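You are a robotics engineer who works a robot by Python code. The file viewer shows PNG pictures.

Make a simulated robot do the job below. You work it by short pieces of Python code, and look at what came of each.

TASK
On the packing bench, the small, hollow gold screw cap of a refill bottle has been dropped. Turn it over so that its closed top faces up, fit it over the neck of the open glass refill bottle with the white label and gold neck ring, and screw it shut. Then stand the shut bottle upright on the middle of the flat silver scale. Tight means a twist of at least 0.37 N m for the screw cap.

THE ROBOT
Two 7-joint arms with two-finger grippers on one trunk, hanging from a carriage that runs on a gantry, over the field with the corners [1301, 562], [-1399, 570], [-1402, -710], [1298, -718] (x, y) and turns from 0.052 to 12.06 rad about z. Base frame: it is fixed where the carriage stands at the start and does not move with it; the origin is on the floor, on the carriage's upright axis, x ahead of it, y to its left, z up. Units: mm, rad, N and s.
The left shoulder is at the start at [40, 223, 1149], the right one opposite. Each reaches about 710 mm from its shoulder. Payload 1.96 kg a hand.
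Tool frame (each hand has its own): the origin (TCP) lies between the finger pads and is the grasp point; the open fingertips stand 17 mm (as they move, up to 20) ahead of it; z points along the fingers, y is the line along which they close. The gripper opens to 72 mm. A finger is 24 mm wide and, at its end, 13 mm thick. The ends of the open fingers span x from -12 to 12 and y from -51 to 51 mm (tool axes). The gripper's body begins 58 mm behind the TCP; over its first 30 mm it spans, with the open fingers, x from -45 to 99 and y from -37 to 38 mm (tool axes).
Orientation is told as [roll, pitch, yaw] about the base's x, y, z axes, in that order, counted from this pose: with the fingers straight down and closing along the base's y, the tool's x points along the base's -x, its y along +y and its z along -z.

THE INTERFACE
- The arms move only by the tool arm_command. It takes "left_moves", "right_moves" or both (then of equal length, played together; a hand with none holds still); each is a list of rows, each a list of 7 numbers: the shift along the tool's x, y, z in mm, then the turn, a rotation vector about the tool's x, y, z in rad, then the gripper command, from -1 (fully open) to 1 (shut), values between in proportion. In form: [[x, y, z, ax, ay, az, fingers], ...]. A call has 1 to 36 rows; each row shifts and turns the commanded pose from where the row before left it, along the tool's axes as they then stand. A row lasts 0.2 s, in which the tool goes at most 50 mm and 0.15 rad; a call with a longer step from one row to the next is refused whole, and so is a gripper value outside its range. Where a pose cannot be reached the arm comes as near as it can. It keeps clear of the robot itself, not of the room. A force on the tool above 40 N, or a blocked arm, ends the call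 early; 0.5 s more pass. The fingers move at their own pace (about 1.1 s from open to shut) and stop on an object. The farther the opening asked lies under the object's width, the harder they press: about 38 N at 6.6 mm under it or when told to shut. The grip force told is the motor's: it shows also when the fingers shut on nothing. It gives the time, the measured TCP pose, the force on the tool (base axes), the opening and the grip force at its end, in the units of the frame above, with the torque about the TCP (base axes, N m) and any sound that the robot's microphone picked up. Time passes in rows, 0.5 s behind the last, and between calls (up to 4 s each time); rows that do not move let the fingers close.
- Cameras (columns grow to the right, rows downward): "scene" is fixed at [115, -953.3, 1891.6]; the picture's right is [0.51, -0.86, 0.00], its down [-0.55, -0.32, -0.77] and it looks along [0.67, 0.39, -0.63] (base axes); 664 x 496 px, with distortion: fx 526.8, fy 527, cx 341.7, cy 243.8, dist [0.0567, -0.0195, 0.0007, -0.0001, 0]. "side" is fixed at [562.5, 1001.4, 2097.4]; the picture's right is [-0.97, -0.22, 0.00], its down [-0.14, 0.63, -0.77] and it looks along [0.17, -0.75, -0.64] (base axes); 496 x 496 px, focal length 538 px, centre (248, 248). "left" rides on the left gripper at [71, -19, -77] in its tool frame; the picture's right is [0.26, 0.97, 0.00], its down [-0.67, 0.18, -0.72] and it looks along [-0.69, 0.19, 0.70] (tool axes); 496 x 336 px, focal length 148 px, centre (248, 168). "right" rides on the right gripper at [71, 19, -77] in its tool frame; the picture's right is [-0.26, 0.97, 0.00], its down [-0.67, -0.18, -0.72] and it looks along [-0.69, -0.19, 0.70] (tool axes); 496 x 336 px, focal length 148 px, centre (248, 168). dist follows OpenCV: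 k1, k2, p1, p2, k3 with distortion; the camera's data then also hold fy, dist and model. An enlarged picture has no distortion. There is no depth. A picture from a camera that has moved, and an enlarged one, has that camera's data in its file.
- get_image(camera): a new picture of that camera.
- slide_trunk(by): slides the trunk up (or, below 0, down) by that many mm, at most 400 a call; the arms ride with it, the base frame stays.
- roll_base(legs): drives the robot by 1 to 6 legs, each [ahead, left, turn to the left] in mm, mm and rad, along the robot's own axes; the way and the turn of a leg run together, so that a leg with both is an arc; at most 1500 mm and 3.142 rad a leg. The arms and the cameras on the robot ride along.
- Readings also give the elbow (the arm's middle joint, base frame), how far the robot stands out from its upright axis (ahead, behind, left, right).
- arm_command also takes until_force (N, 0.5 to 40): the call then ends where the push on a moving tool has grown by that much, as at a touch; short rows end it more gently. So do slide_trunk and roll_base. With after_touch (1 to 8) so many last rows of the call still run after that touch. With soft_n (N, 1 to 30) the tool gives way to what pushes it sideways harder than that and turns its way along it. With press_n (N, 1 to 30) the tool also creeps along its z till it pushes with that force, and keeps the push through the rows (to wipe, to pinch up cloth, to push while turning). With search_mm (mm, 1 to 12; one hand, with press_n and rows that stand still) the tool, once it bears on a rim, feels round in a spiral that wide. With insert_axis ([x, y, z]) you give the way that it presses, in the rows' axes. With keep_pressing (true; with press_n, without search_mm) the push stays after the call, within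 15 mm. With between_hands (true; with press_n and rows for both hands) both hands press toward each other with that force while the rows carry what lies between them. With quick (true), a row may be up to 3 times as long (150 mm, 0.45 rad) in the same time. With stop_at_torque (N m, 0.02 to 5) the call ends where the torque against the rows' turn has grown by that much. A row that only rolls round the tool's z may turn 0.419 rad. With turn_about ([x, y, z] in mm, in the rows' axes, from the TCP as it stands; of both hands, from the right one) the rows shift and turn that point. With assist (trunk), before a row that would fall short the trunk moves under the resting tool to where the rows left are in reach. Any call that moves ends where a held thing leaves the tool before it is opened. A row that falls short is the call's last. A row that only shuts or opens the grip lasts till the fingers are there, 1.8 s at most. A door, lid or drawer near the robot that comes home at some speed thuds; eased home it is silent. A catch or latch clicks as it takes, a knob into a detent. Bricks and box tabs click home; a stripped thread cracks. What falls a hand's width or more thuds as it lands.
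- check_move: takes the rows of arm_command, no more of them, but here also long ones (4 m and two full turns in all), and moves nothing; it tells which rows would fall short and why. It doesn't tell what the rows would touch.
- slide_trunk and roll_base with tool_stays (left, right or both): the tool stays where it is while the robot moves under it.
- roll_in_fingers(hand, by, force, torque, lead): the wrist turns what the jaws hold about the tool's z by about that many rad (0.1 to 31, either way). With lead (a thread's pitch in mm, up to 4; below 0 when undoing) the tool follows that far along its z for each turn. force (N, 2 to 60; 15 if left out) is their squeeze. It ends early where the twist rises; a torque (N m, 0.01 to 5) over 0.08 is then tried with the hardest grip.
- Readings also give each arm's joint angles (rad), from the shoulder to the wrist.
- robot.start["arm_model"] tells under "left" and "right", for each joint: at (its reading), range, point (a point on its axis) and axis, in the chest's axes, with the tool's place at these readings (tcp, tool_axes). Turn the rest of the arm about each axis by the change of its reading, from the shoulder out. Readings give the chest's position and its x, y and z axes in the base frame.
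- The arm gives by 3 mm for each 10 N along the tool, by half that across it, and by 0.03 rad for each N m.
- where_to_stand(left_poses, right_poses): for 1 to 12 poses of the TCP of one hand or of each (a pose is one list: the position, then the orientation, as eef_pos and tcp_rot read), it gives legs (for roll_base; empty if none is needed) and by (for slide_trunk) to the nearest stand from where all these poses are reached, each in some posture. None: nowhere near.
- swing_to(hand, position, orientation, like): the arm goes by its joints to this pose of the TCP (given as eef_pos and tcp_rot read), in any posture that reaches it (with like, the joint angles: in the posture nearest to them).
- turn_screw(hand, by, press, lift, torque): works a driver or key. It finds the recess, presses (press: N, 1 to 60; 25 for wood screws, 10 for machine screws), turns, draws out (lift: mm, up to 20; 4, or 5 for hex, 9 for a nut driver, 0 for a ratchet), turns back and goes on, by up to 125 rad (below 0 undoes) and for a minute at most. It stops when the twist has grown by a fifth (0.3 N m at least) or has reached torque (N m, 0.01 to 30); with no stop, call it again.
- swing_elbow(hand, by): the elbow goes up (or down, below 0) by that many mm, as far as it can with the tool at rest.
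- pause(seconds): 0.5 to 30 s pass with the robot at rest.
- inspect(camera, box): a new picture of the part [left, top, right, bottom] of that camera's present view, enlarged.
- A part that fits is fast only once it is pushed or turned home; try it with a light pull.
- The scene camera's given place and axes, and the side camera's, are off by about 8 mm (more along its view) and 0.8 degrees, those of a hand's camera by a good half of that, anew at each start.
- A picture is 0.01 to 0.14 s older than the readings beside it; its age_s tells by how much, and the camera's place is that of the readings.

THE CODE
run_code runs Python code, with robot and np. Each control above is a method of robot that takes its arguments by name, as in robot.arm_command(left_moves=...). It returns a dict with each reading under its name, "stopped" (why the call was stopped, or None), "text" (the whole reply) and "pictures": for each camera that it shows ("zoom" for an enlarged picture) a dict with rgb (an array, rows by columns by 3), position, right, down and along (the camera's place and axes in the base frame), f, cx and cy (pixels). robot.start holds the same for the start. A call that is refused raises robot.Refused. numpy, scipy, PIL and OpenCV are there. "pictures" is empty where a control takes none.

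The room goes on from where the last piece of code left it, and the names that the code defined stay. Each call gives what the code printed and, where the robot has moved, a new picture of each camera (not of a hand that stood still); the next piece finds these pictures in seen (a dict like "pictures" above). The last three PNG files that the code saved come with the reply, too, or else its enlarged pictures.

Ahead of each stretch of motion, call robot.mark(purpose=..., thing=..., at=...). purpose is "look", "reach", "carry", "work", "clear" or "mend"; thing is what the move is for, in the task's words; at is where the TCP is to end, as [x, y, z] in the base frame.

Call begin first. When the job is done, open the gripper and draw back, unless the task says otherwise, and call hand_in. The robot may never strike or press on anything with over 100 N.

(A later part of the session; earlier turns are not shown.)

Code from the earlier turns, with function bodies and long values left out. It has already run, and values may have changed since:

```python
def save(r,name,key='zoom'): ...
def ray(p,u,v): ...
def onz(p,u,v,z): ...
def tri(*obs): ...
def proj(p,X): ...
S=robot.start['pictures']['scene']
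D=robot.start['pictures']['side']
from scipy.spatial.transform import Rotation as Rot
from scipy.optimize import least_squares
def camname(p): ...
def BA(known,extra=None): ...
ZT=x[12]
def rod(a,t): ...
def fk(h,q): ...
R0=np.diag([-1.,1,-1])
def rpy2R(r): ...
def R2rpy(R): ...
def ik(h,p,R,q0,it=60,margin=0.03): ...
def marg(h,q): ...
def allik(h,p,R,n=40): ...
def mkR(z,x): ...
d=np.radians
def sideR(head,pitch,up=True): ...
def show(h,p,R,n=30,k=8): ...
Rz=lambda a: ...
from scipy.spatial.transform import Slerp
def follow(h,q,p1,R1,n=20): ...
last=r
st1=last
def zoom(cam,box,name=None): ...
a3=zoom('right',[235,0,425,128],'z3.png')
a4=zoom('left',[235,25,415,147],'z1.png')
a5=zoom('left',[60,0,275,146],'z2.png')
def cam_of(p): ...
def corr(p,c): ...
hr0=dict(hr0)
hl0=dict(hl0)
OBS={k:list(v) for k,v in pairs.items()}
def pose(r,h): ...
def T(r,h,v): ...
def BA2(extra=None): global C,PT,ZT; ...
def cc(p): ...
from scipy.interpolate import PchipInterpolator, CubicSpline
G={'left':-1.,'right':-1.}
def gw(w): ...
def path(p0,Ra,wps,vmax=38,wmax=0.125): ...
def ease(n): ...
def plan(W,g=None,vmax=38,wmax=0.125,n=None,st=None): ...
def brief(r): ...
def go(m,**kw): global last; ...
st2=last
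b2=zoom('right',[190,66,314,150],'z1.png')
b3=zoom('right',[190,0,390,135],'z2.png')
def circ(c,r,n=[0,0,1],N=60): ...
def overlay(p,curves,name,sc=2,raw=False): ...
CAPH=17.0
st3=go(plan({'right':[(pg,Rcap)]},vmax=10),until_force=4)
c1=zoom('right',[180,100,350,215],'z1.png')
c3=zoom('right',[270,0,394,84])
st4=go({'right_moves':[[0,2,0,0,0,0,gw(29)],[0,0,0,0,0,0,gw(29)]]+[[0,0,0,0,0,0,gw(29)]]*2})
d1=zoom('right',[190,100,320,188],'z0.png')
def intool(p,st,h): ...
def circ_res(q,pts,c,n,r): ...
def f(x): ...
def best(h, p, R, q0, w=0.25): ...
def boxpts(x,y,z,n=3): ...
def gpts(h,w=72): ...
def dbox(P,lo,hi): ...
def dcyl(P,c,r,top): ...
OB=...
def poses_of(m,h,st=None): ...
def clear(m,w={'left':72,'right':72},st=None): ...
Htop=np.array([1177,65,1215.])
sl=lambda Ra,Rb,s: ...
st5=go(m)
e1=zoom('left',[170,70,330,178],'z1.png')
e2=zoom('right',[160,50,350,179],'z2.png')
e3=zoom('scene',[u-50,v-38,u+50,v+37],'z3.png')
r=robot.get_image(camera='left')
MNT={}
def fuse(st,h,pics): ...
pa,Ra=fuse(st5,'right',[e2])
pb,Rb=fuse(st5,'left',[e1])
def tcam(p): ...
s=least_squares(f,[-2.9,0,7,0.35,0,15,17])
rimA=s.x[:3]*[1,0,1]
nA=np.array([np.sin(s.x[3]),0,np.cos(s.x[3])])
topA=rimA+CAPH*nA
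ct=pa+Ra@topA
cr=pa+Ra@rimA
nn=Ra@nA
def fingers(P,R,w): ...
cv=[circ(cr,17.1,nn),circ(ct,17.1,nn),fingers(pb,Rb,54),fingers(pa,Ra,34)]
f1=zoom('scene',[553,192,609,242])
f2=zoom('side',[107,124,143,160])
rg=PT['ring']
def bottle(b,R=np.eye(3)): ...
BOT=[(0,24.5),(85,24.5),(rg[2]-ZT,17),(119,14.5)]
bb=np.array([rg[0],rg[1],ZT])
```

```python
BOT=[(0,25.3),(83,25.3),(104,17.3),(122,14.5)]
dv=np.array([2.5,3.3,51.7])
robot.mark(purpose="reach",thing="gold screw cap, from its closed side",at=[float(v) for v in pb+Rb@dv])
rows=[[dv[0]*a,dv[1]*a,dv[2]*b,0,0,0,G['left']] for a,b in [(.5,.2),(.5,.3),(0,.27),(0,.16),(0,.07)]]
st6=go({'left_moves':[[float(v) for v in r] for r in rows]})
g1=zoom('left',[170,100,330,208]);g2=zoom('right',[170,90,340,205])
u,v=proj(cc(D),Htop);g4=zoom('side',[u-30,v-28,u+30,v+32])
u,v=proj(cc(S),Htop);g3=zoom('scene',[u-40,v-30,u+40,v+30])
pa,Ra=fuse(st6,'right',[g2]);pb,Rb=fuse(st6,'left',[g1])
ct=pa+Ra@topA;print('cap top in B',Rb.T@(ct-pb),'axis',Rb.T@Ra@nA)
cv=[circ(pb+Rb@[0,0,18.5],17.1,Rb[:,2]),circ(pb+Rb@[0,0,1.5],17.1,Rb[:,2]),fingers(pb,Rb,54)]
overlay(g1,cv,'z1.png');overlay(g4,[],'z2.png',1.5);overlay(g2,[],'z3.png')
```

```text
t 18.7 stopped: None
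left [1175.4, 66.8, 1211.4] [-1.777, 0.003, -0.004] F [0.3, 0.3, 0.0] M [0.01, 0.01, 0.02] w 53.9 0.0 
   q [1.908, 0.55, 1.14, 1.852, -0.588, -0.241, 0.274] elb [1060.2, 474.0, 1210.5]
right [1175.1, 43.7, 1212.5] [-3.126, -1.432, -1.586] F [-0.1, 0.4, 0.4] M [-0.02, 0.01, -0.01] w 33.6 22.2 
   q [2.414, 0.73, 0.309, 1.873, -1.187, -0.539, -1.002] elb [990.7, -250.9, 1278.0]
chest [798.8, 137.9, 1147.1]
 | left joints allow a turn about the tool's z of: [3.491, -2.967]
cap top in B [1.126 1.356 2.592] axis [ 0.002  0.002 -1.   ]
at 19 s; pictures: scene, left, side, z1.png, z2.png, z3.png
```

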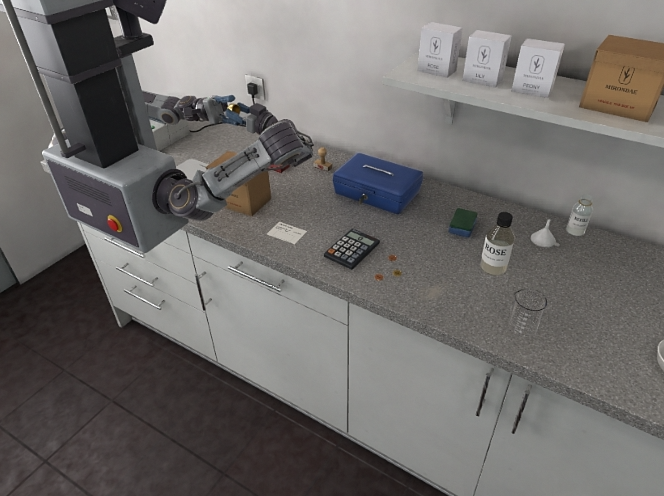

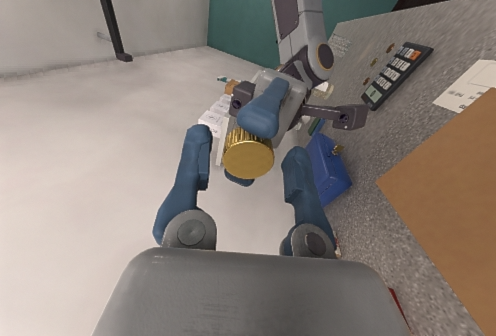

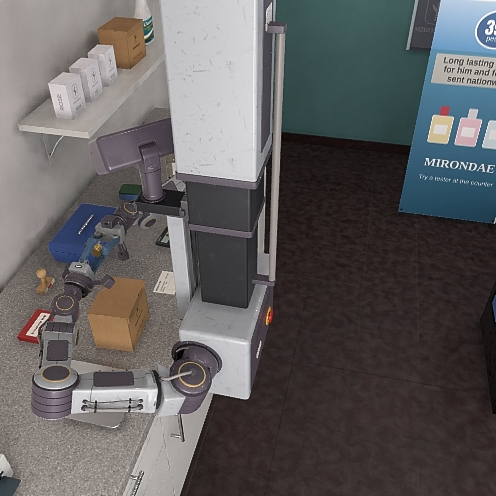

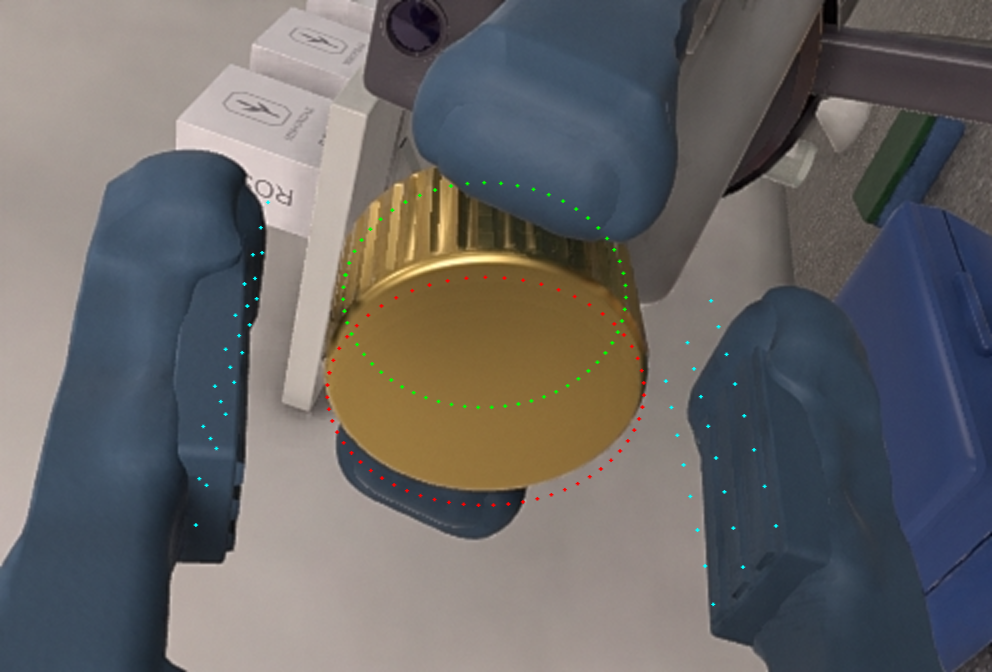

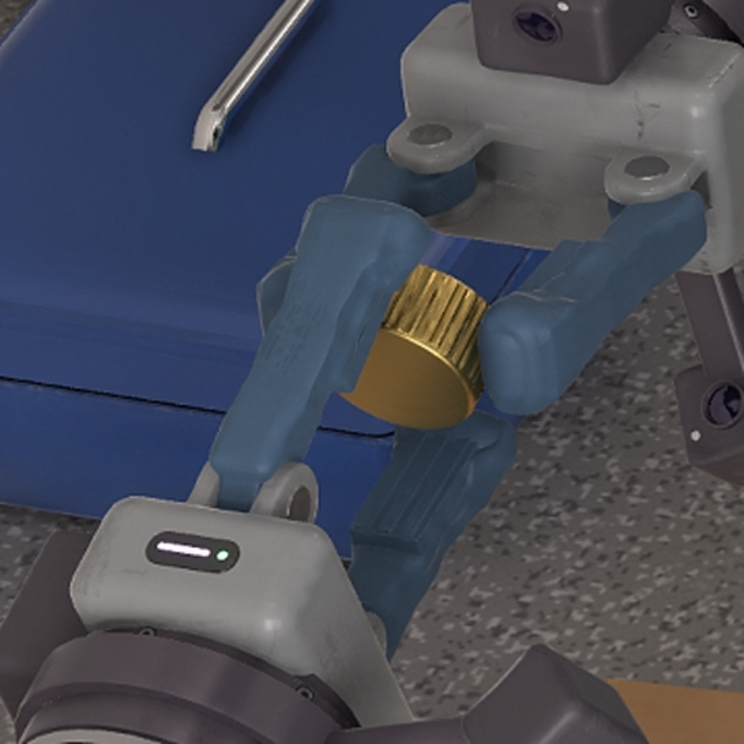

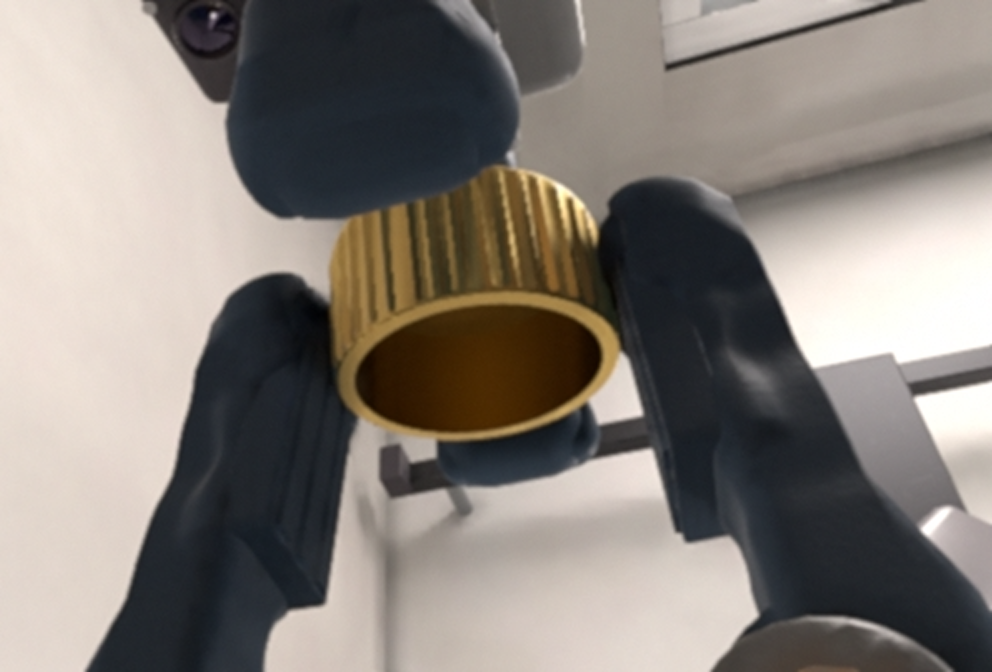

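```python
q=tcam(g2)
for (u,v),yb in (((374,128),34),((518.5,443),-34)):
    Xa=Ra.T@(pb+Rb@[0,yb,12]-pa)
    o,dd=ray(q,u/2,v/2);X=o+dd*((Xa-o)@dd);print(Xa,X)
g5=zoom('left',[270,135,350,215-26]);g5=zoom('left',[255,140,355,208]);g6=zoom('left',[155,122,255,190+4])
fuse(st6,'left',[g1,g5,g6])
overlay(g5,[fingers(pb,Rb,54)],'z1.png');overlay(g6,[fingers(pb,Rb,54)],'z2.png');overlay(g3,[],'z3.png',1.5)
```

```text
[32.273 -0.913  0.424] [33.144  0.206  1.037]
[-31.741  -1.312  23.359] [-32.361   0.391  23.037]
at 19 s; pictures: z1.png, z2.png, z3.png
```

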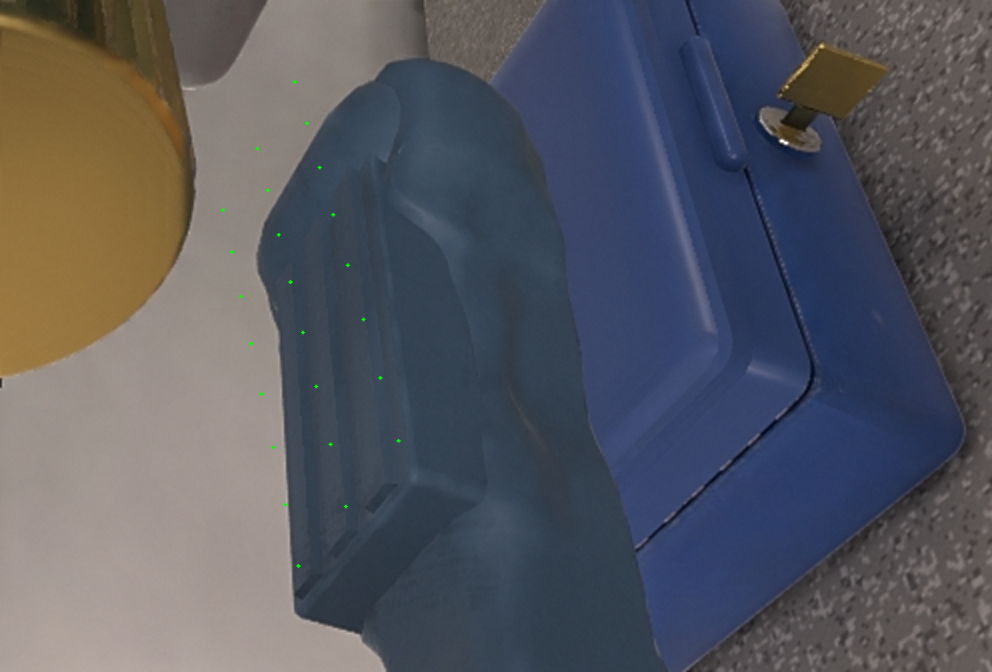

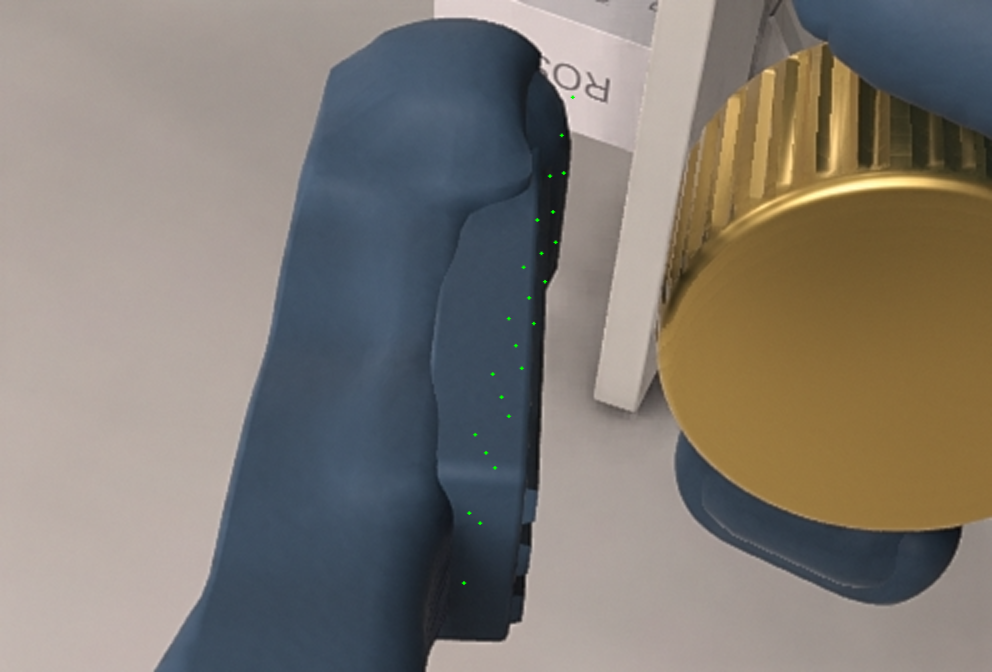

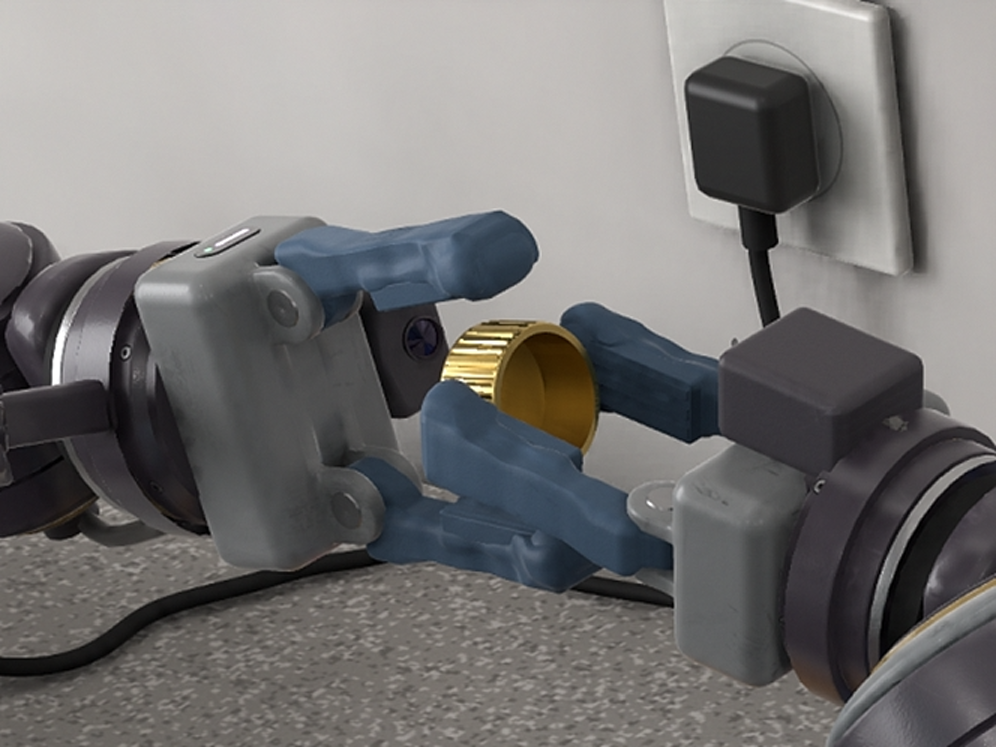

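```python
q5,q6,q1=tcam(g5),tcam(g6),tcam(g1)
o,d5=ray(q5,339/2,539/2);o,d6=ray(q6,530/2,556/2)
ab=np.linalg.lstsq(np.column_stack([d5,-d6]),np.array([0,53.9,0]),rcond=None)[0]
print(o,o+ab[0]*d5,o+ab[1]*d6)
topB=np.array([(326,375),(345,425),(400,470),(480,490),(560,478),(620,435),(646,375),(630,315),(570,268),(490,252),(410,265),(350,310)])/2
s=least_squares(lambda x:circ_res(q1,topB,x,[0,0,1],17.0),[0,0,2.]);print(s.x,np.abs(s.fun).max())
```

```text
[ 67.427 -18.91  -69.857] [ -6.914  30.558 -12.337] [ -6.82  -23.342 -12.216]
[ 2.907 -0.602  1.472] 1.263988203324921
at 19 s; pictures: none, as the robot has not moved
```

```python
robot.mark(purpose="reach",thing="gold screw cap, from its closed side",at=[1174,66,1213])
st7=go({'left_moves':[[1.2,-1.2,0.6,0,0,0,1],[0,0,0,0,0,0,1],[0,0,0,0,0,0,1],[0,0,0,0,0,0,1]]})
h1=zoom('left',[185,108,315,196],'z1.png');h2=zoom('right',[170,90,340,205],'z2.png')
```

```text
t 19.5 stopped: None
left [1171.8, 65.3, 1213.1] [-1.781, 0.001, -0.001] F [-0.4, 0.4, 0.9] M [-0.01, 0.01, -0.05] w 34.3 23.7 
   q [1.909, 0.548, 1.141, 1.857, -0.59, -0.232, 0.271] elb [1065.5, 475.8, 1214.7]
right [1175.1, 43.7, 1212.4] [-3.126, -1.432, -1.586] F [-0.1, -0.6, -1.4] M [0.01, -0.02, 0.0] w 33.6 21.3 
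   q [2.414, 0.73, 0.309, 1.873, -1.187, -0.539, -1.002] elb [990.7, -250.9, 1278.0]
chest [798.8, 137.9, 1147.1]
 | left_mean force: [0.01, -0.23, 0.34]
 | right_mean force: [0.18, 0.15, 0.07]
 | left joints allow a turn about the tool's z of: [3.491, -2.967]
at 20 s; pictures: scene, left, side, z1.png, z2.png
```

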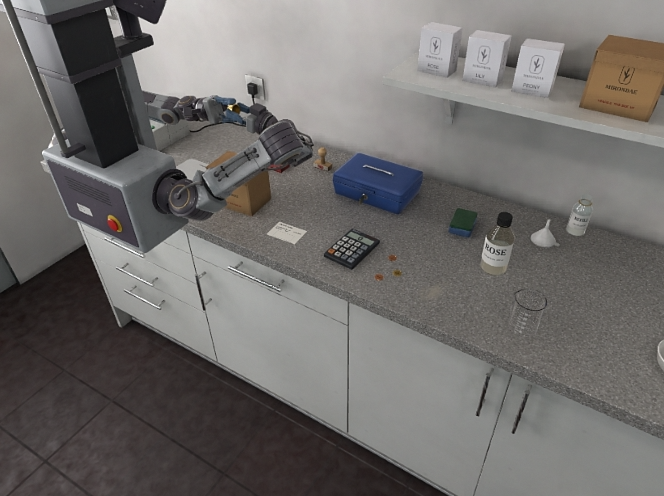

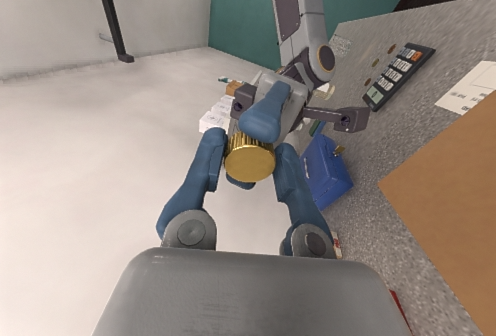

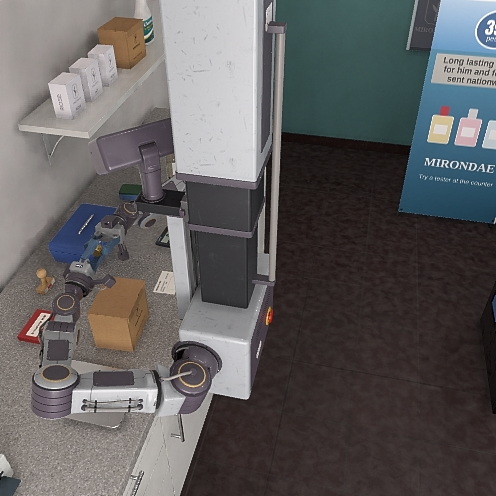

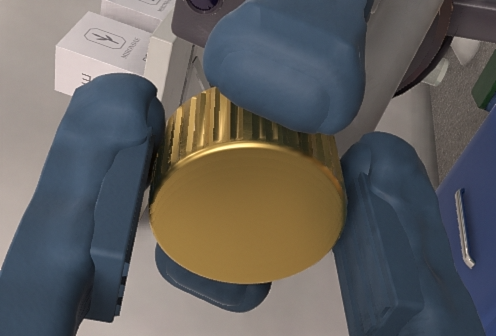

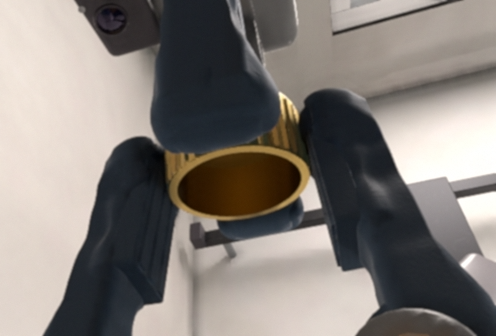

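```python
qR=np.array(last['right_joint angles']);qL=np.array(last['left_joint angles']);chest=np.array(last['chest position'])
def rep(nm,h,q): print(nm,None if q is None else (q.round(2),round(float(marg(h,q)),2),fk(h,q)[2][3].round()))
def downR(yaw): return Rz(d(yaw))@R0
pa,Ra=pose(last,'right');pb,Rb=pose(last,'left')
RAr=sideR(40,10)
print('A turn',Rot.from_matrix(Ra.T@RAr).as_rotvec())
q=qR
for nm,p,R in [('retreat',pa-45*Ra[:,2]-chest,Ra),('mid',[360,-230,45],mkR([np.cos(d(65)),np.sin(d(65)),0],[-np.sin(d(65)),np.cos(d(65)),0])),('ready',[340,-330,43],RAr),('ready up',[340,-330,-40],RAr)]:
    q2=best('right',np.array(p,float),R,q);rep(nm,'right',q2);q=q if q2 is None else q2
q=qR
for nm,p,R in [('retreat',pa-45*Ra[:,2]-chest,Ra),('mid',[360,-230,45],mkR([np.cos(d(65)),np.sin(d(65)),0],[np.sin(d(65)),-np.cos(d(65)),0])),('ready',[340,-330,43],RAr),('ready up',[340,-330,-40],RAr),
   ('pre',[485,-281,-255],sideR(15,10)),('grasp',[565,-260,-266],sideR(15,10))]:
    q2=best('right',np.array(p,float),R,q);rep(nm,'right',q2);q=q if q2 is None else q2
for hd in (15,35,55): rep('screw A %d'%hd,'right',best('right',np.array([380,-60,-266.]),sideR(hd,10),np.array([1.38,.77,.85,1.6,-.75,.56,1.49])))
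q=qL
for nm,p,R in [('ready0',[255,40,43],downR(40)),('ready',[255,40,43],downR(100)),('up',[255,40,-40],downR(100)),('screw',[380,-60,-190],downR(100)),('screw',[380,-60,-190],downR(130))]:
    q2=best('left',np.array(p,float),R,q);rep(nm,'left',q2);q=q if q2 is None else q2
```

```text
A turn [-0.443  1.321 -2.797]
retreat (array([ 2.35,  1.01,  0.49,  1.87, -0.94, -0.76, -1.06]), 0.52, array([ 164., -436.,   88.]))
mid (array([ 2.48,  1.73,  0.97,  2.16,  0.27, -0.67,  0.08]), 0.35, array([  41., -484.,  -24.]))
ready (array([ 2.64,  1.98,  1.33,  2.2 ,  0.99, -0.49,  1.6 ]), 0.32, array([   8., -473.,  -72.]))
ready up (array([ 2.66,  2.21,  1.12,  2.24,  1.  , -0.42,  1.33]), 0.27, array([ -12., -447., -125.]))
retreat (array([ 2.35,  1.01,  0.49,  1.87, -0.94, -0.76, -1.06]), 0.52, array([ 164., -436.,   88.]))
mid (array([ 2.94,  0.68, -0.57,  2.09, -1.35, -0.49, -2.65]), 0.03, array([ 102., -399.,  184.]))
ready None
ready up None
pre None
grasp None
screw A 15 (array([ 0.12,  0.47,  1.94,  2.04, -0.95,  0.44,  0.11]), 0.47, array([  80., -317., -241.]))
screw A 35 (array([ 0.98,  0.74,  1.03,  2.04, -0.99,  0.47,  0.77]), 0.47, array([ 205., -381., -129.]))
screw A 55 (array([ 1.38,  0.72,  0.64,  1.93, -0.88,  0.15,  1.13]), 0.58, array([ 239., -382.,  -62.]))
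ready0 (array([ 2.8 ,  0.18,  1.31,  1.79,  1.24, -1.17,  0.78]), 0.17, array([135., 243., 243.]))
ready (array([ 2.81,  0.18,  1.3 ,  1.79,  1.22, -1.17,  1.83]), 0.16, array([133., 243., 244.]))
up (array([ 2.57,  0.25,  1.38,  2.05,  1.1 , -0.88,  2.1 ]), 0.36, array([185., 260., 215.]))
screw (array([ 2.03, -0.3 ,  1.08,  1.22,  1.11, -0.63,  1.73]), 0.1, array([262., 122.,  96.]))
screw (array([ 1.92, -0.29,  1.24,  1.13,  1.32, -0.49,  2.12]), 0.11, array([271., 123.,  75.]))
at 20 s; pictures: none, as the robot has not moved
```

```python
def manifold(h,p,R,q0,step=.2):
    out=[q0]
    for sg in(1,-1):
        qq=q0.copy();prev=None
        for _ in range(40):
            P,_,pts,ax=fk(h,qq);J=np.vstack([np.cross(ax,P-pts).T/200,ax.T]);v=np.linalg.svd(J)[2][-1]
            v=v*sg if prev is None else v*np.sign(v@prev)
            prev=v;q2,ok=ik(h,p,R,qq+step*v,it=8)
            if not ok or np.linalg.norm(q2-qq)<.05:break
            qq=q2;out=out+[qq] if sg>0 else [qq]+out
    return out
for p,hd in [([385,-235,43],45),([385,-200,43],60),([385,-200,-40],60),([400,-230,-40],50),([515,-281,-255],15),([595,-260,-266],15)]:
    q=best('right',np.array(p,float),sideR(hd,10),np.array([1.9,1.0,.85,1.8,-.3,.2,1.49]))
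    print(p,hd)
    if q is not None:
        M=manifold('right',np.array(p,float),sideR(hd,10),q)
        for qq in M[::max(1,len(M)//6)]: rep('   ','right',qq)
```

```text
[385, -235, 43] 45
    (array([ 2.93,  1.72,  0.77,  2.28,  0.65, -0.24,  1.76]), 0.04, array([  55., -483.,  -25.]))
    (array([ 2.63,  1.69,  1.02,  2.28,  0.59, -0.25,  1.77]), 0.23, array([  49., -484.,  -14.]))
    (array([ 2.33,  1.68,  1.29,  2.28,  0.54, -0.25,  1.78]), 0.23, array([  44., -485.,   -7.]))
    (array([ 2.04,  1.67,  1.56,  2.28,  0.5 , -0.26,  1.79]), 0.23, array([  41., -485.,    0.]))
    (array([ 1.75,  1.68,  1.83,  2.29,  0.46, -0.26,  1.8 ]), 0.23, array([  38., -485.,    7.]))
    (array([ 1.45,  1.69,  2.09,  2.29,  0.41, -0.26,  1.81]), 0.23, array([  34., -484.,   15.]))
    (array([ 1.16,  1.72,  2.35,  2.29,  0.35, -0.27,  1.82]), 0.22, array([  29., -483.,   26.]))
    (array([ 0.91,  1.78,  2.54,  2.29,  0.26, -0.27,  1.84]), 0.03, array([  24., -481.,   41.]))
[385, -200, 43] 60
    (array([ 2.94,  1.52,  0.54,  2.17,  0.33, -0.48,  1.74]), 0.03, array([  69., -482.,   22.]))
    (array([ 2.71,  1.53,  0.78,  2.17,  0.35, -0.48,  1.74]), 0.25, array([  70., -482.,   19.]))
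    (array([ 2.44,  1.54,  1.07,  2.17,  0.37, -0.48,  1.73]), 0.34, array([  71., -482.,   16.]))
    (array([ 2.16,  1.54,  1.35,  2.17,  0.39, -0.48,  1.73]), 0.34, array([  72., -482.,   14.]))
    (array([ 1.88,  1.54,  1.64,  2.17,  0.4 , -0.48,  1.72]), 0.34, array([  73., -482.,   12.]))
    (array([ 1.6 ,  1.54,  1.93,  2.17,  0.41, -0.48,  1.72]), 0.34, array([  74., -482.,   11.]))
    (array([ 1.32,  1.54,  2.21,  2.17,  0.42, -0.47,  1.72]), 0.34, array([  75., -482.,    8.]))
    (array([ 1.05,  1.52,  2.5 ,  2.17,  0.45, -0.47,  1.71]), 0.06, array([  76., -482.,    5.]))
[385, -200, -40] 60
    (array([ 0.6 ,  1.61,  2.54,  2.21,  0.16, -0.42,  1.51]), 0.03, array([  62., -484.,    7.]))
    (array([ 0.95,  1.6 ,  2.19,  2.21,  0.18, -0.42,  1.51]), 0.3, array([  62., -484.,    4.]))
    (array([ 1.38,  1.59,  1.77,  2.21,  0.19, -0.42,  1.5 ]), 0.3, array([  63., -484.,    1.]))
    (array([ 1.81,  1.59,  1.35,  2.21,  0.21, -0.42,  1.5 ]), 0.3, array([  63., -484.,   -1.]))
    (array([ 2.24,  1.6 ,  0.93,  2.21,  0.22, -0.42,  1.5 ]), 0.3, array([  63., -484.,   -3.]))
    (array([ 2.67,  1.61,  0.52,  2.21,  0.25, -0.42,  1.49]), 0.3, array([  63., -484.,   -8.]))
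[400, -230, -40] 50
    (array([ 0.5 ,  1.73,  2.54,  2.23,  0.01, -0.3 ,  1.57]), 0.03, array([  48., -483.,   33.]))
    (array([ 0.92,  1.67,  2.18,  2.23,  0.11, -0.3 ,  1.54]), 0.29, array([  47., -484.,   15.]))
    (array([ 1.36,  1.65,  1.78,  2.22,  0.17, -0.3 ,  1.53]), 0.29, array([  47., -485.,    4.]))
    (array([ 1.8 ,  1.65,  1.37,  2.22,  0.21, -0.3 ,  1.52]), 0.29, array([  47., -485.,   -4.]))
    (array([ 2.24,  1.67,  0.97,  2.22,  0.27, -0.29,  1.51]), 0.29, array([  47., -484.,  -14.]))
    (array([ 2.69,  1.73,  0.59,  2.22,  0.38, -0.29,  1.48]), 0.28, array([  49., -483.,  -33.]))
[515, -281, -255] 15
    (array([ 0.22,  0.91,  2.54,  1.68, -0.13,  0.14,  0.91]), 0.03, array([ 100., -419., -163.]))
    (array([ 0.55,  1.07,  1.99,  1.67, -0.39,  0.18,  1.12]), 0.57, array([ 128., -438., -120.]))
    (array([ 0.98,  1.09,  1.39,  1.65, -0.59,  0.25,  1.29]), 0.86, array([ 157., -441.,  -84.]))
    (array([ 1.39,  0.99,  0.78,  1.62, -0.81,  0.36,  1.48]), 0.66, array([ 193., -430.,  -48.]))
    (array([ 1.64,  0.72,  0.22,  1.57, -1.06,  0.56,  1.75]), 0.4, array([ 241., -390.,  -13.]))
    (array([ 1.68,  0.35, -0.26,  1.51, -1.3 ,  0.89,  2.07]), 0.17, array([ 284., -318.,   -0.]))
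    (array([ 1.58, -0.01, -0.7 ,  1.49, -1.37,  1.25,  2.46]), 0.09, array([ 301., -239.,  -18.]))
    (array([ 1.51, -0.24, -0.93,  1.57, -1.08,  1.45,  2.97]), 0.03, array([ 297., -183.,  -31.]))
[595, -260, -266] 15
    (array([0.5 , 0.62, 2.53, 1.27, 0.03, 0.05, 0.78]), 0.04, array([ 167., -361., -183.]))
    (array([ 0.69,  0.75,  2.1 ,  1.26, -0.19,  0.07,  1.05]), 0.47, array([ 182., -383., -151.]))
    (array([ 0.92,  0.8 ,  1.65,  1.24, -0.38,  0.13,  1.3 ]), 0.91, array([ 201., -391., -120.]))
    (array([ 1.16,  0.78,  1.2 ,  1.21, -0.55,  0.21,  1.55]), 0.92, array([ 223., -388.,  -90.]))
    (array([ 1.38,  0.68,  0.76,  1.18, -0.69,  0.35,  1.81]), 0.78, array([ 246., -373.,  -61.]))
    (array([ 1.52,  0.52,  0.34,  1.15, -0.79,  0.53,  2.11]), 0.67, array([ 269., -344.,  -37.]))
    (array([ 1.6 ,  0.31, -0.05,  1.14, -0.82,  0.74,  2.44]), 0.56, array([ 288., -303.,  -21.]))
    (array([ 1.61,  0.09, -0.37,  1.17, -0.74,  0.95,  2.83]), 0.17, array([ 300., -256.,  -15.]))
at 20 s; pictures: none, as the robot has not moved
```

```python
RAr=sideR(60,10);pAr=chest+[400,-135,45]
RAm=mkR([np.cos(d(76)),np.sin(d(76)),0],[-np.sin(d(76)),np.cos(d(76)),0])
RBr=downR(95);pBr=chest+[300,90,35]
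nB=-Rb[:,2]
def hold(g,n): return [[0,0,0,0,0,0,g]]*n
m0={'right_moves':hold(gw(56),1),'left_moves':hold(1,1)}
class Seq:
    # timed waypoints: (row index, p, R)
    pass
def timed(h,wps,g,st=None):
    p,R=pose(st or last,h);t=np.array([0]+[w[0] for w in wps],float)
    P=np.array([p]+[w[1] for w in wps],float)
    fp=PchipInterpolator(np.r_[-1,t,t[-1]+1],np.vstack([P[0],P,P[-1]]));Rs=Rot.from_matrix([R]+[w[2] for w in wps])
    cum=np.r_[0,np.cumsum((Rs[1:]*Rs[:-1].inv()).magnitude()+1e-6)];fr=Slerp(cum,Rs);fa=PchipInterpolator(np.r_[-1,t,t[-1]+1],np.r_[0,cum,cum[-1]])
    rows=[]
    for i in range(1,int(t[-1])+1):
        p2=fp(i);R2=fr(float(np.clip(fa(i),0,cum[-1]))).as_matrix()
        rows.append([float(v) for v in list(R.T@(p2-p))+list(Rot.from_matrix(R.T@R2).as_rotvec())+[g(i) if callable(g) else g]]);p,R=p2,R2
    a=np.array(rows);print(h,len(rows),'max step',np.linalg.norm(a[:,:3],axis=1).max().round(1),np.linalg.norm(a[:,3:6],axis=1).max().round(3))
    return rows
m={'right_moves':timed('right',[(3,pa-12*nB,Ra),(5,pa-18*nB+[2,0,-2],sl(Ra,RAm,.11)),(15,(pa+pAr)/2+[0,-10,0],RAm),(25,pAr,sl(RAm,RAr,.89)),(27,pAr,RAr)],-1.),
   'left_moves':timed('left',[(3,pb+38*nB,Rb),(6,pb+70*nB+[-6,0,0],sl(Rb,RBr,.1)),(24,pBr+[4,-5,0],sl(Rb,RBr,.92)),(27,pBr,RBr)],1.)}
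m={k:m0[k]+m[k] for k in m}
clear(m,{'left':34,'right':72});print(robot.check_move(**m)['text'])
def rowto(pR,p2,R2,g=-1.): return [float(v) for v in list(pR[1].T@(p2-pR[0]))+list(Rot.from_matrix(pR[1].T@R2).as_rotvec())+[g]]
seq=[(pAr,RAr),(pAr+[0,0,-83],RAr),(chest+[505,-281,-255],sideR(15,10)),(chest+[585,-260,-266],sideR(15,10)),(chest+[420,-270,-230],sideR(25,10)),(chest+[380,-80,-266],sideR(50,10))]
print(robot.check_move(right_moves=m['right_moves']+[rowto(a,*b) for a,b in zip(seq,seq[1:])],left_moves=m['left_moves']+hold(1,5))['text'])
```

```text
right 27 max step 5.1 0.157
left 27 max step 15.7 0.116
right carton [52, 53, 55, 57, 57, 58, 60, 63, 69, 77, 86, 98, 105, 103, 103, 103, 101, 99, 99, 100, 102, 104, 103, 103, 103, 105, 108, 110]
hands [21, 22, 24, 36, 48, 62, 70, 77, 83, 89, 95, 101, 108, 116, 124, 133, 136, 140, 143, 146, 149, 145, 134, 123, 114, 106, 99, 96]
every row is in reach
every row is in reach
at 20 s; pictures: scene, side
```

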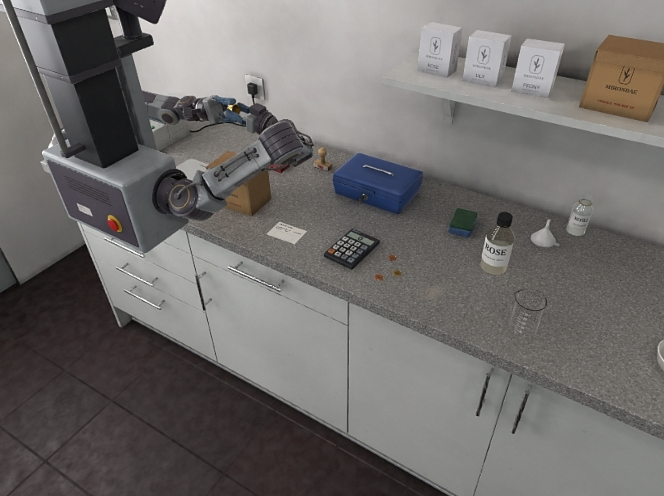

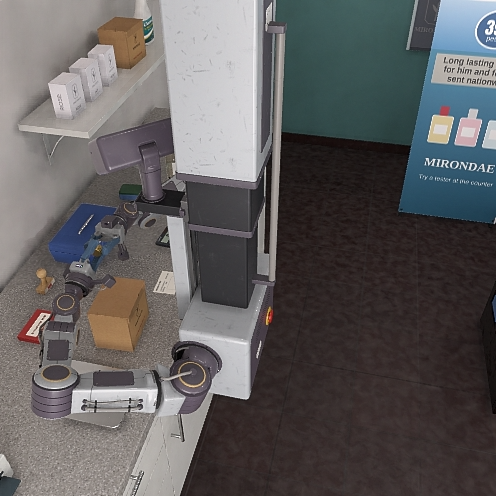

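```python
robot.mark(purpose="clear",thing="gold screw cap (right hand lets go)",at=[float(v) for v in pa])
r=go({'right_moves':hold(gw(56),1)})
assert r['right_grip_width']>45 and r['left_grip_width']>30
m={'right_moves':timed('right',[(3,pa-12*nB,Ra),(5,pa-18*nB+[2,0,-2],sl(Ra,RAm,.1)),(16,(pa+pAr)/2+[0,-10,0],RAm),(27,pAr,sl(RAm,RAr,.9)),(29,pAr,RAr)],-1.),
   'left_moves':timed('left',[(3,pb+38*nB,Rb),(6,pb+70*nB+[-6,0,0],sl(Rb,RBr,.1)),(26,pBr+[4,-5,0],sl(Rb,RBr,.92)),(29,pBr,RBr)],1.)}
robot.mark(purpose="carry",thing="gold screw cap, closed top up",at=[float(v) for v in pBr])
st8=go(m)
i1=zoom('left',[185,108,315,196],'z1.png')
```

```text
t 20.5 stopped: None
left [1171.8, 65.3, 1212.9] [-1.781, 0.002, -0.001] F [0.0, -0.3, -0.4] M [-0.03, -0.01, 0.01] w 34.3 38.0 
   q [1.909, 0.548, 1.141, 1.859, -0.59, -0.232, 0.271] elb [1065.5, 475.8, 1214.7]
right [1175.1, 43.7, 1212.3] [-3.128, -1.432, -1.586] F [-0.4, -0.5, -0.5] M [0.0, 0.0, 0.03] w 55.9 0.0 
   q [2.414, 0.73, 0.309, 1.873, -1.187, -0.539, -1.002] elb [990.7, -250.9, 1278.0]
chest [798.8, 137.9, 1147.1]
 | left_mean force: [0.31, -0.1, 0.3]
 | right_mean force: [-0.26, 0.08, -0.44]
 | right joints allow a turn about the tool's z of: [4.189, -1.92]
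right 29 max step 5.1 0.145
left 29 max step 15.7 0.102
t 26.9 stopped: None
left [1099.8, 227.3, 1182.7] [-0.002, 0.005, 1.659] F [0.4, -0.4, -0.2] M [0.0, -0.04, 0.03] w 34.3 37.8 
   q [2.791, 0.248, 1.098, 1.77, 1.251, -1.124, 1.504] elb [943.3, 398.0, 1387.0]
right [1198.9, 3.6, 1192.9] [0.023, 1.396, -2.066] F [-0.2, 0.2, -0.4] M [0.02, -0.01, 0.01] w 71.5 0.2 
   q [2.904, 0.983, 0.236, 2.194, -0.312, -0.253, 1.965] elb [896.4, -298.3, 1286.8]
chest [798.4, 138.9, 1147.8]
 | left joints allow a turn about the tool's z of: [4.712, -1.571]
 | right joints allow a turn about the tool's z of: [1.047, -5.061]
at 27 s; pictures: scene, right, left, side, z1.png
```

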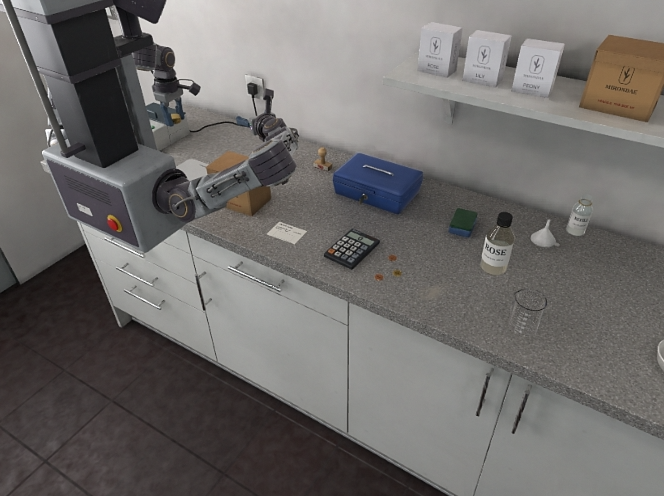

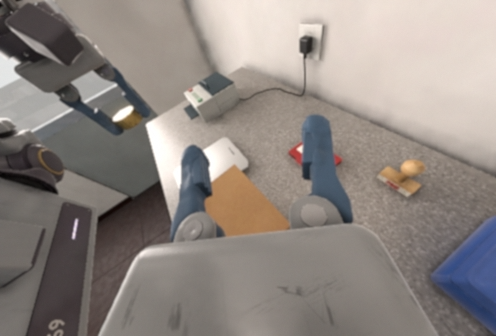

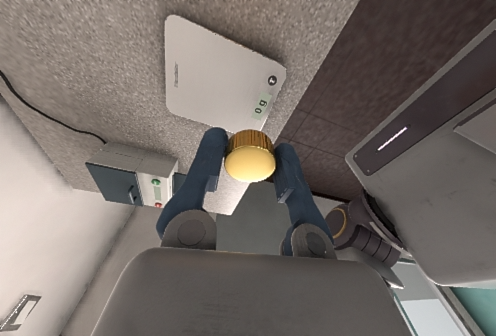

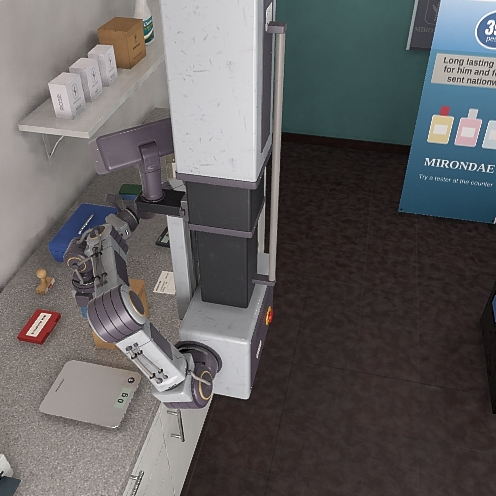

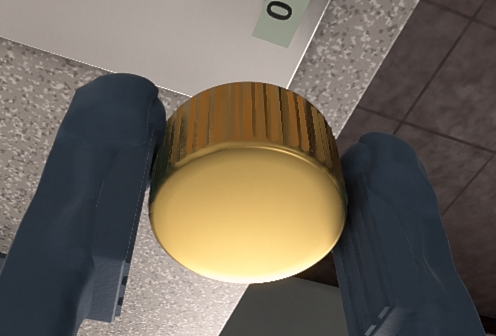

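```python
i2=zoom('left',[125,5,325,140],'z1.png');i3=zoom('right',[80,80,175,144],'z2.png');i4=zoom('side',[70,90,270,290],'z3.png')
fuse(st8,'left',[i1,i2]);fuse(st8,'right',[i3])
for s_ in np.linspace(0,1,9):
    off=np.array([150,-760,0])*s_
    print(round(s_,2),[(h,k,round(f(gpts(h,w)@pose(last,h)[1].T+pose(last,h)[0]+off))) for h,w in(('left',34),('right',72)) for k,f in OB.items() if k in('shelf','rose')])
```

```text
0.0 [('left', 'shelf', 503), ('left', 'rose', 861), ('right', 'shelf', 256), ('right', 'rose', 543)]
0.12 [('left', 'shelf', 410), ('left', 'rose', 766), ('right', 'shelf', 194), ('right', 'rose', 448)]
0.25 [('left', 'shelf', 318), ('left', 'rose', 672), ('right', 'shelf', 135), ('right', 'rose', 355)]
0.38 [('left', 'shelf', 231), ('left', 'rose', 579), ('right', 'shelf', 90), ('right', 'rose', 265)]
0.5 [('left', 'shelf', 155), ('left', 'rose', 487), ('right', 'shelf', 71), ('right', 'rose', 181)]
0.62 [('left', 'shelf', 116), ('left', 'rose', 398), ('right', 'shelf', 52), ('right', 'rose', 109)]
0.75 [('left', 'shelf', 84), ('left', 'rose', 312), ('right', 'shelf', 34), ('right', 'rose', 76)]
0.88 [('left', 'shelf', 66), ('left', 'rose', 234), ('right', 'shelf', 15), ('right', 'rose', 67)]
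1.0 [('left', 'shelf', 47), ('left', 'rose', 177), ('right', 'shelf', 0), ('right', 'rose', 76)]
at 27 s; pictures: z1.png, z2.png, z3.png
```

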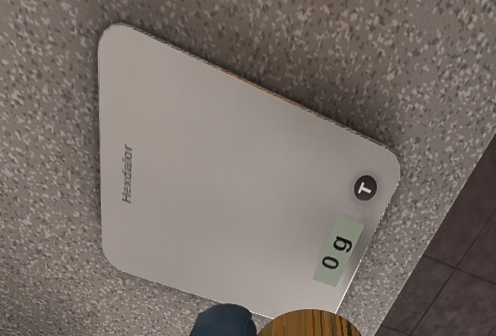

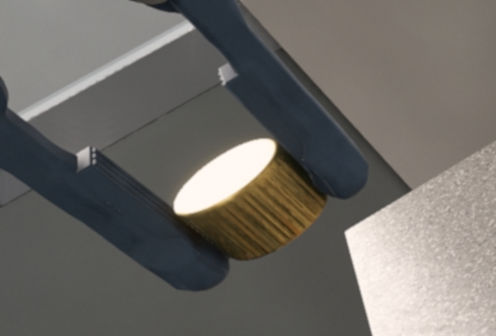

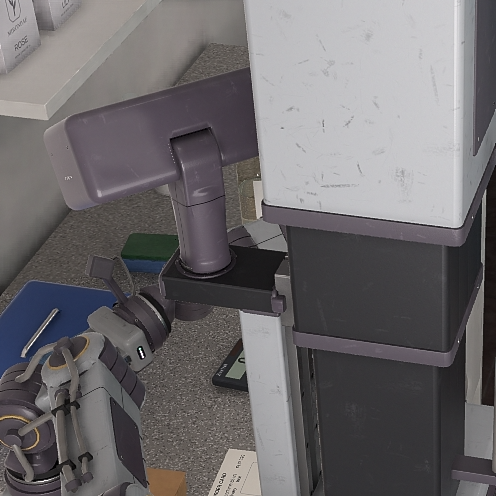

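```python
chest=np.array(last['chest position']);off=np.array([100,-800,0.])
bb=np.array([1535,-900,ZT]);GH=54
Rg=sideR(15,10);pgb=bb+[0,0,GH]
cur=pose(last,'right')
seq=[cur,(pgb-off-110*Rg[:,2]+[0,-10,110],sideR(25,10)),(pgb-off-80*Rg[:,2],Rg),(pgb-off+8*Rg[:,2],Rg),(pgb-off-90*Rg[:,2]+[0,0,20],Rg),(chest+[420,-290,-30],sideR(25,10)),(chest+[390,-90,-100],sideR(50,10)),(chest+[390,-90,-184],sideR(50,10))]
print(robot.check_move(right_moves=[rowto(a,*b) for a,b in zip(seq,seq[1:])])['text'])
q=np.array(last['right_joint angles'])
for p,R in seq[1:]:
    q2,ok=follow('right',q,p-chest,R);rep(ok,'right',q2);q=q2
cur=pose(last,'left')
for yw in (95,130,160):
    seq=[cur,(chest+[390,-90,-70],downR(yw)),(chest+[390,-90,-112],downR(yw))]
    print(yw,robot.check_move(left_moves=[rowto(a,*b,1.) for a,b in zip(seq,seq[1:])]+[[0,0,0,0,0,1,1]]*6,right_moves=[[0,0,-100,0,0,0,-1]]+hold(-1,7))['text'])
    q=np.array(last['left_joint angles'])
    for p,R in seq[1:]:
        q2,ok=follow('left',q,p-chest,R);q=q2
    rep(ok,'left',q2)
```

```text
every row is in reach
True (array([ 2.47,  0.99,  0.22,  1.86, -0.4 ,  0.15,  1.88]), 0.5, array([ 153., -438.,   98.]))
True (array([ 1.91,  0.79,  0.39,  1.68, -0.66,  0.51,  1.84]), 0.81, array([ 228., -401.,   39.]))
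True (array([ 1.69,  0.54,  0.56,  1.17, -0.5 ,  0.38,  2.11]), 0.89, array([ 272., -344.,    3.]))
True (array([ 2.01,  0.85,  0.37,  1.77, -0.61,  0.5 ,  1.83]), 0.74, array([ 214., -411.,   54.]))
True (array([ 2.94,  0.64, -0.61,  2.29, -0.95,  0.19,  1.88]), 0.03, array([ 103., -391.,  191.]))
True (array([ 2.31,  0.56,  0.06,  2.36, -1.01,  0.36,  1.52]), 0.15, array([ 222., -360.,  129.]))
True (array([ 1.89,  0.57,  0.15,  2.18, -1.16,  0.34,  1.3 ]), 0.31, array([ 260., -359.,   44.]))
95 left hand would fall short: row 1, 2, 3, 4, 5, 6, 7, 8 (row 1: the arm would meet the robot's body; short by 46.0 mm and 0.0 rad; no clear posture reaches the last pose from here; it does with the tool turned by [-0.244, -0.087, 0.0] rad about the base axes; with assist the robot looks for a place from which the rows are in reach)
False (array([ 2.5 , -0.37,  0.84,  1.21,  0.65, -1.15,  1.92]), 0.03, array([196., 109., 177.]))
130 left hand would fall short: row 1, 2, 3, 4, 5, 6, 7, 8 (row 1: the arm would meet the robot's body; short by 43.0 mm and 0.122 rad; no clear posture reaches the last pose from here; it does with the tool turned by [-0.262, -0.052, 0.0] rad about the base axes; with assist the robot looks for a place from which the rows are in reach)
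False (array([ 2.5 , -0.37,  0.84,  1.21,  0.65, -1.15,  2.47]), 0.03, array([196., 109., 177.]))
160 left hand would fall short: row 1, 2, 3, 4, 5, 6, 7, 8 (row 1: the arm would meet the robot's body; short by 42.0 mm and 0.209 rad; no clear posture reaches the last pose from here; it does with the tool turned by [-0.192, -0.175, 0.0] rad about the base axes; with assist the robot looks for a place from which the rows are in reach)
False (array([ 2.5 , -0.37,  0.84,  1.21,  0.65, -1.15,  2.94]), 0.03, array([196., 109., 177.]))
at 27 s; pictures: scene, side
```

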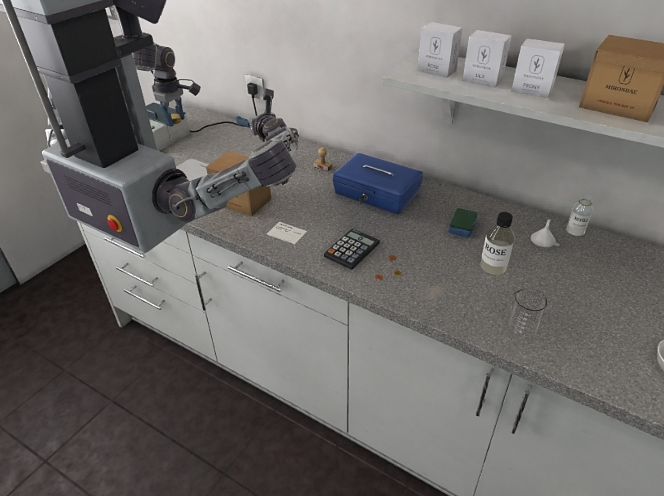

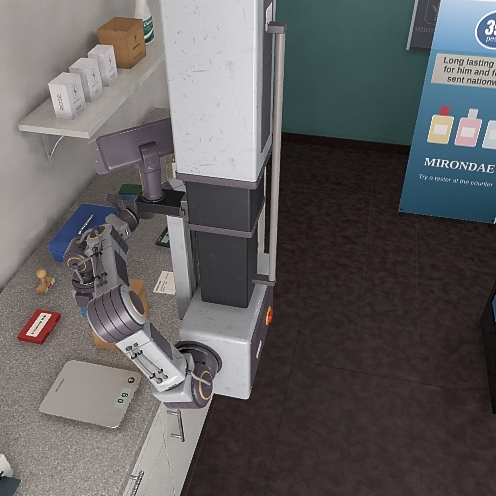

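```python
qR=np.array([2.01,0.85,0.37,1.77,-0.61,0.5,1.83]);qL=np.array(last['left_joint angles'])
for dz in (0,-70):
  for xy in ([380,20],[420,20],[400,60],[360,60]):
    print(dz,xy)
    for hd in (50,70): rep('  A %d'%hd,'right',best('right',np.array(xy+[-184+dz],float),sideR(hd,10),qR))
    rep('  B','left',best('left',np.array(xy+[-112+dz],float),downR(140),qL))
```

```text
0 [380, 20]
  A 50 (array([ 1.73,  0.3 ,  0.48,  2.12, -1.05,  0.69,  1.3 ]), 0.39, array([ 293., -289.,   17.]))
  A 70 (array([ 1.8 ,  0.41,  0.49,  1.98, -0.84,  0.17,  1.46]), 0.54, array([ 283., -315.,   30.]))
  B (array([ 2.31, -0.01,  1.05,  1.54,  1.07, -0.75,  2.42]), 0.39, array([242., 196., 165.]))
0 [420, 20]
  A 50 (array([ 1.74,  0.36,  0.57,  1.98, -0.84,  0.6 ,  1.48]), 0.53, array([ 290., -299.,   19.]))
  A 70 (array([ 1.79,  0.38,  0.51,  1.8 , -0.82,  0.09,  1.6 ]), 0.65, array([ 287., -306.,   29.]))
  B (array([ 2.22, -0.1 ,  1.01,  1.26,  1.17, -0.8 ,  2.21]), 0.29, array([253., 173., 144.]))
0 [400, 60]
  A 50 (array([ 1.7 ,  0.24,  0.64,  1.98, -0.83,  0.73,  1.46]), 0.53, array([ 298., -269.,   11.]))
  A 70 (array([ 1.76,  0.28,  0.57,  1.83, -0.79,  0.22,  1.58]), 0.68, array([ 294., -281.,   26.]))
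  B (array([ 2.36,  0.06,  0.91,  1.57,  0.97, -0.78,  2.37]), 0.46, array([237., 216., 173.]))
0 [360, 60]
  A 50 (array([ 1.62,  0.24,  0.64,  2.11, -1.  ,  0.8 ,  1.21]), 0.4, array([ 298., -269.,   -9.]))
  A 70 (array([ 1.76,  0.3 ,  0.56,  2.  , -0.83,  0.31,  1.44]), 0.51, array([ 293., -287.,   24.]))
  B (array([ 2.41,  0.14,  0.99,  1.79,  0.96, -0.72,  2.5 ]), 0.5, array([227., 235., 184.]))
-70 [380, 20]
  A 50 (array([ 1.34,  0.43,  0.71,  1.92, -0.95,  0.51,  1.11]), 0.51, array([ 274., -315.,  -76.]))
  A 70 (array([ 1.55,  0.34,  0.46,  1.76, -0.95,  0.13,  1.4 ]), 0.51, array([ 290., -297.,  -29.]))
  B (array([ 2.1 ,  0.  ,  1.08,  1.57,  1.08, -0.53,  2.44]), 0.39, array([272., 199., 120.]))
-70 [420, 20]
  A 50 (array([ 1.45,  0.35,  0.63,  1.77, -0.91,  0.49,  1.35]), 0.56, array([ 286., -296.,  -52.]))
  A 70 (array([ 1.55,  0.3 ,  0.49,  1.58, -0.92,  0.05,  1.55]), 0.55, array([ 292., -288.,  -30.]))
  B (array([ 2.07, -0.08,  0.99,  1.33,  1.08, -0.62,  2.29]), 0.32, array([274., 179., 109.]))
-70 [400, 60]
  A 50 (array([ 1.46,  0.18,  0.59,  1.76, -0.96,  0.64,  1.37]), 0.5, array([ 295., -254.,  -52.]))
  A 70 (array([ 1.53,  0.22,  0.53,  1.62, -0.89,  0.17,  1.52]), 0.58, array([ 296., -265.,  -34.]))
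  B (array([ 2.16,  0.08,  0.94,  1.6 ,  0.98, -0.57,  2.38]), 0.48, array([267., 221., 131.]))
-70 [360, 60]
  A 50 (array([ 1.21,  0.36,  0.85,  1.91, -0.91,  0.58,  0.99]), 0.55, array([ 269., -294., -105.]))
  A 70 (array([ 1.52,  0.24,  0.52,  1.78, -0.93,  0.25,  1.37]), 0.54, array([ 295., -271.,  -37.]))
  B (array([ 2.19,  0.14,  1.  ,  1.81,  0.97, -0.49,  2.52]), 0.49, array([261., 236., 140.]))
at 27 s; pictures: none, as the robot has not moved
```

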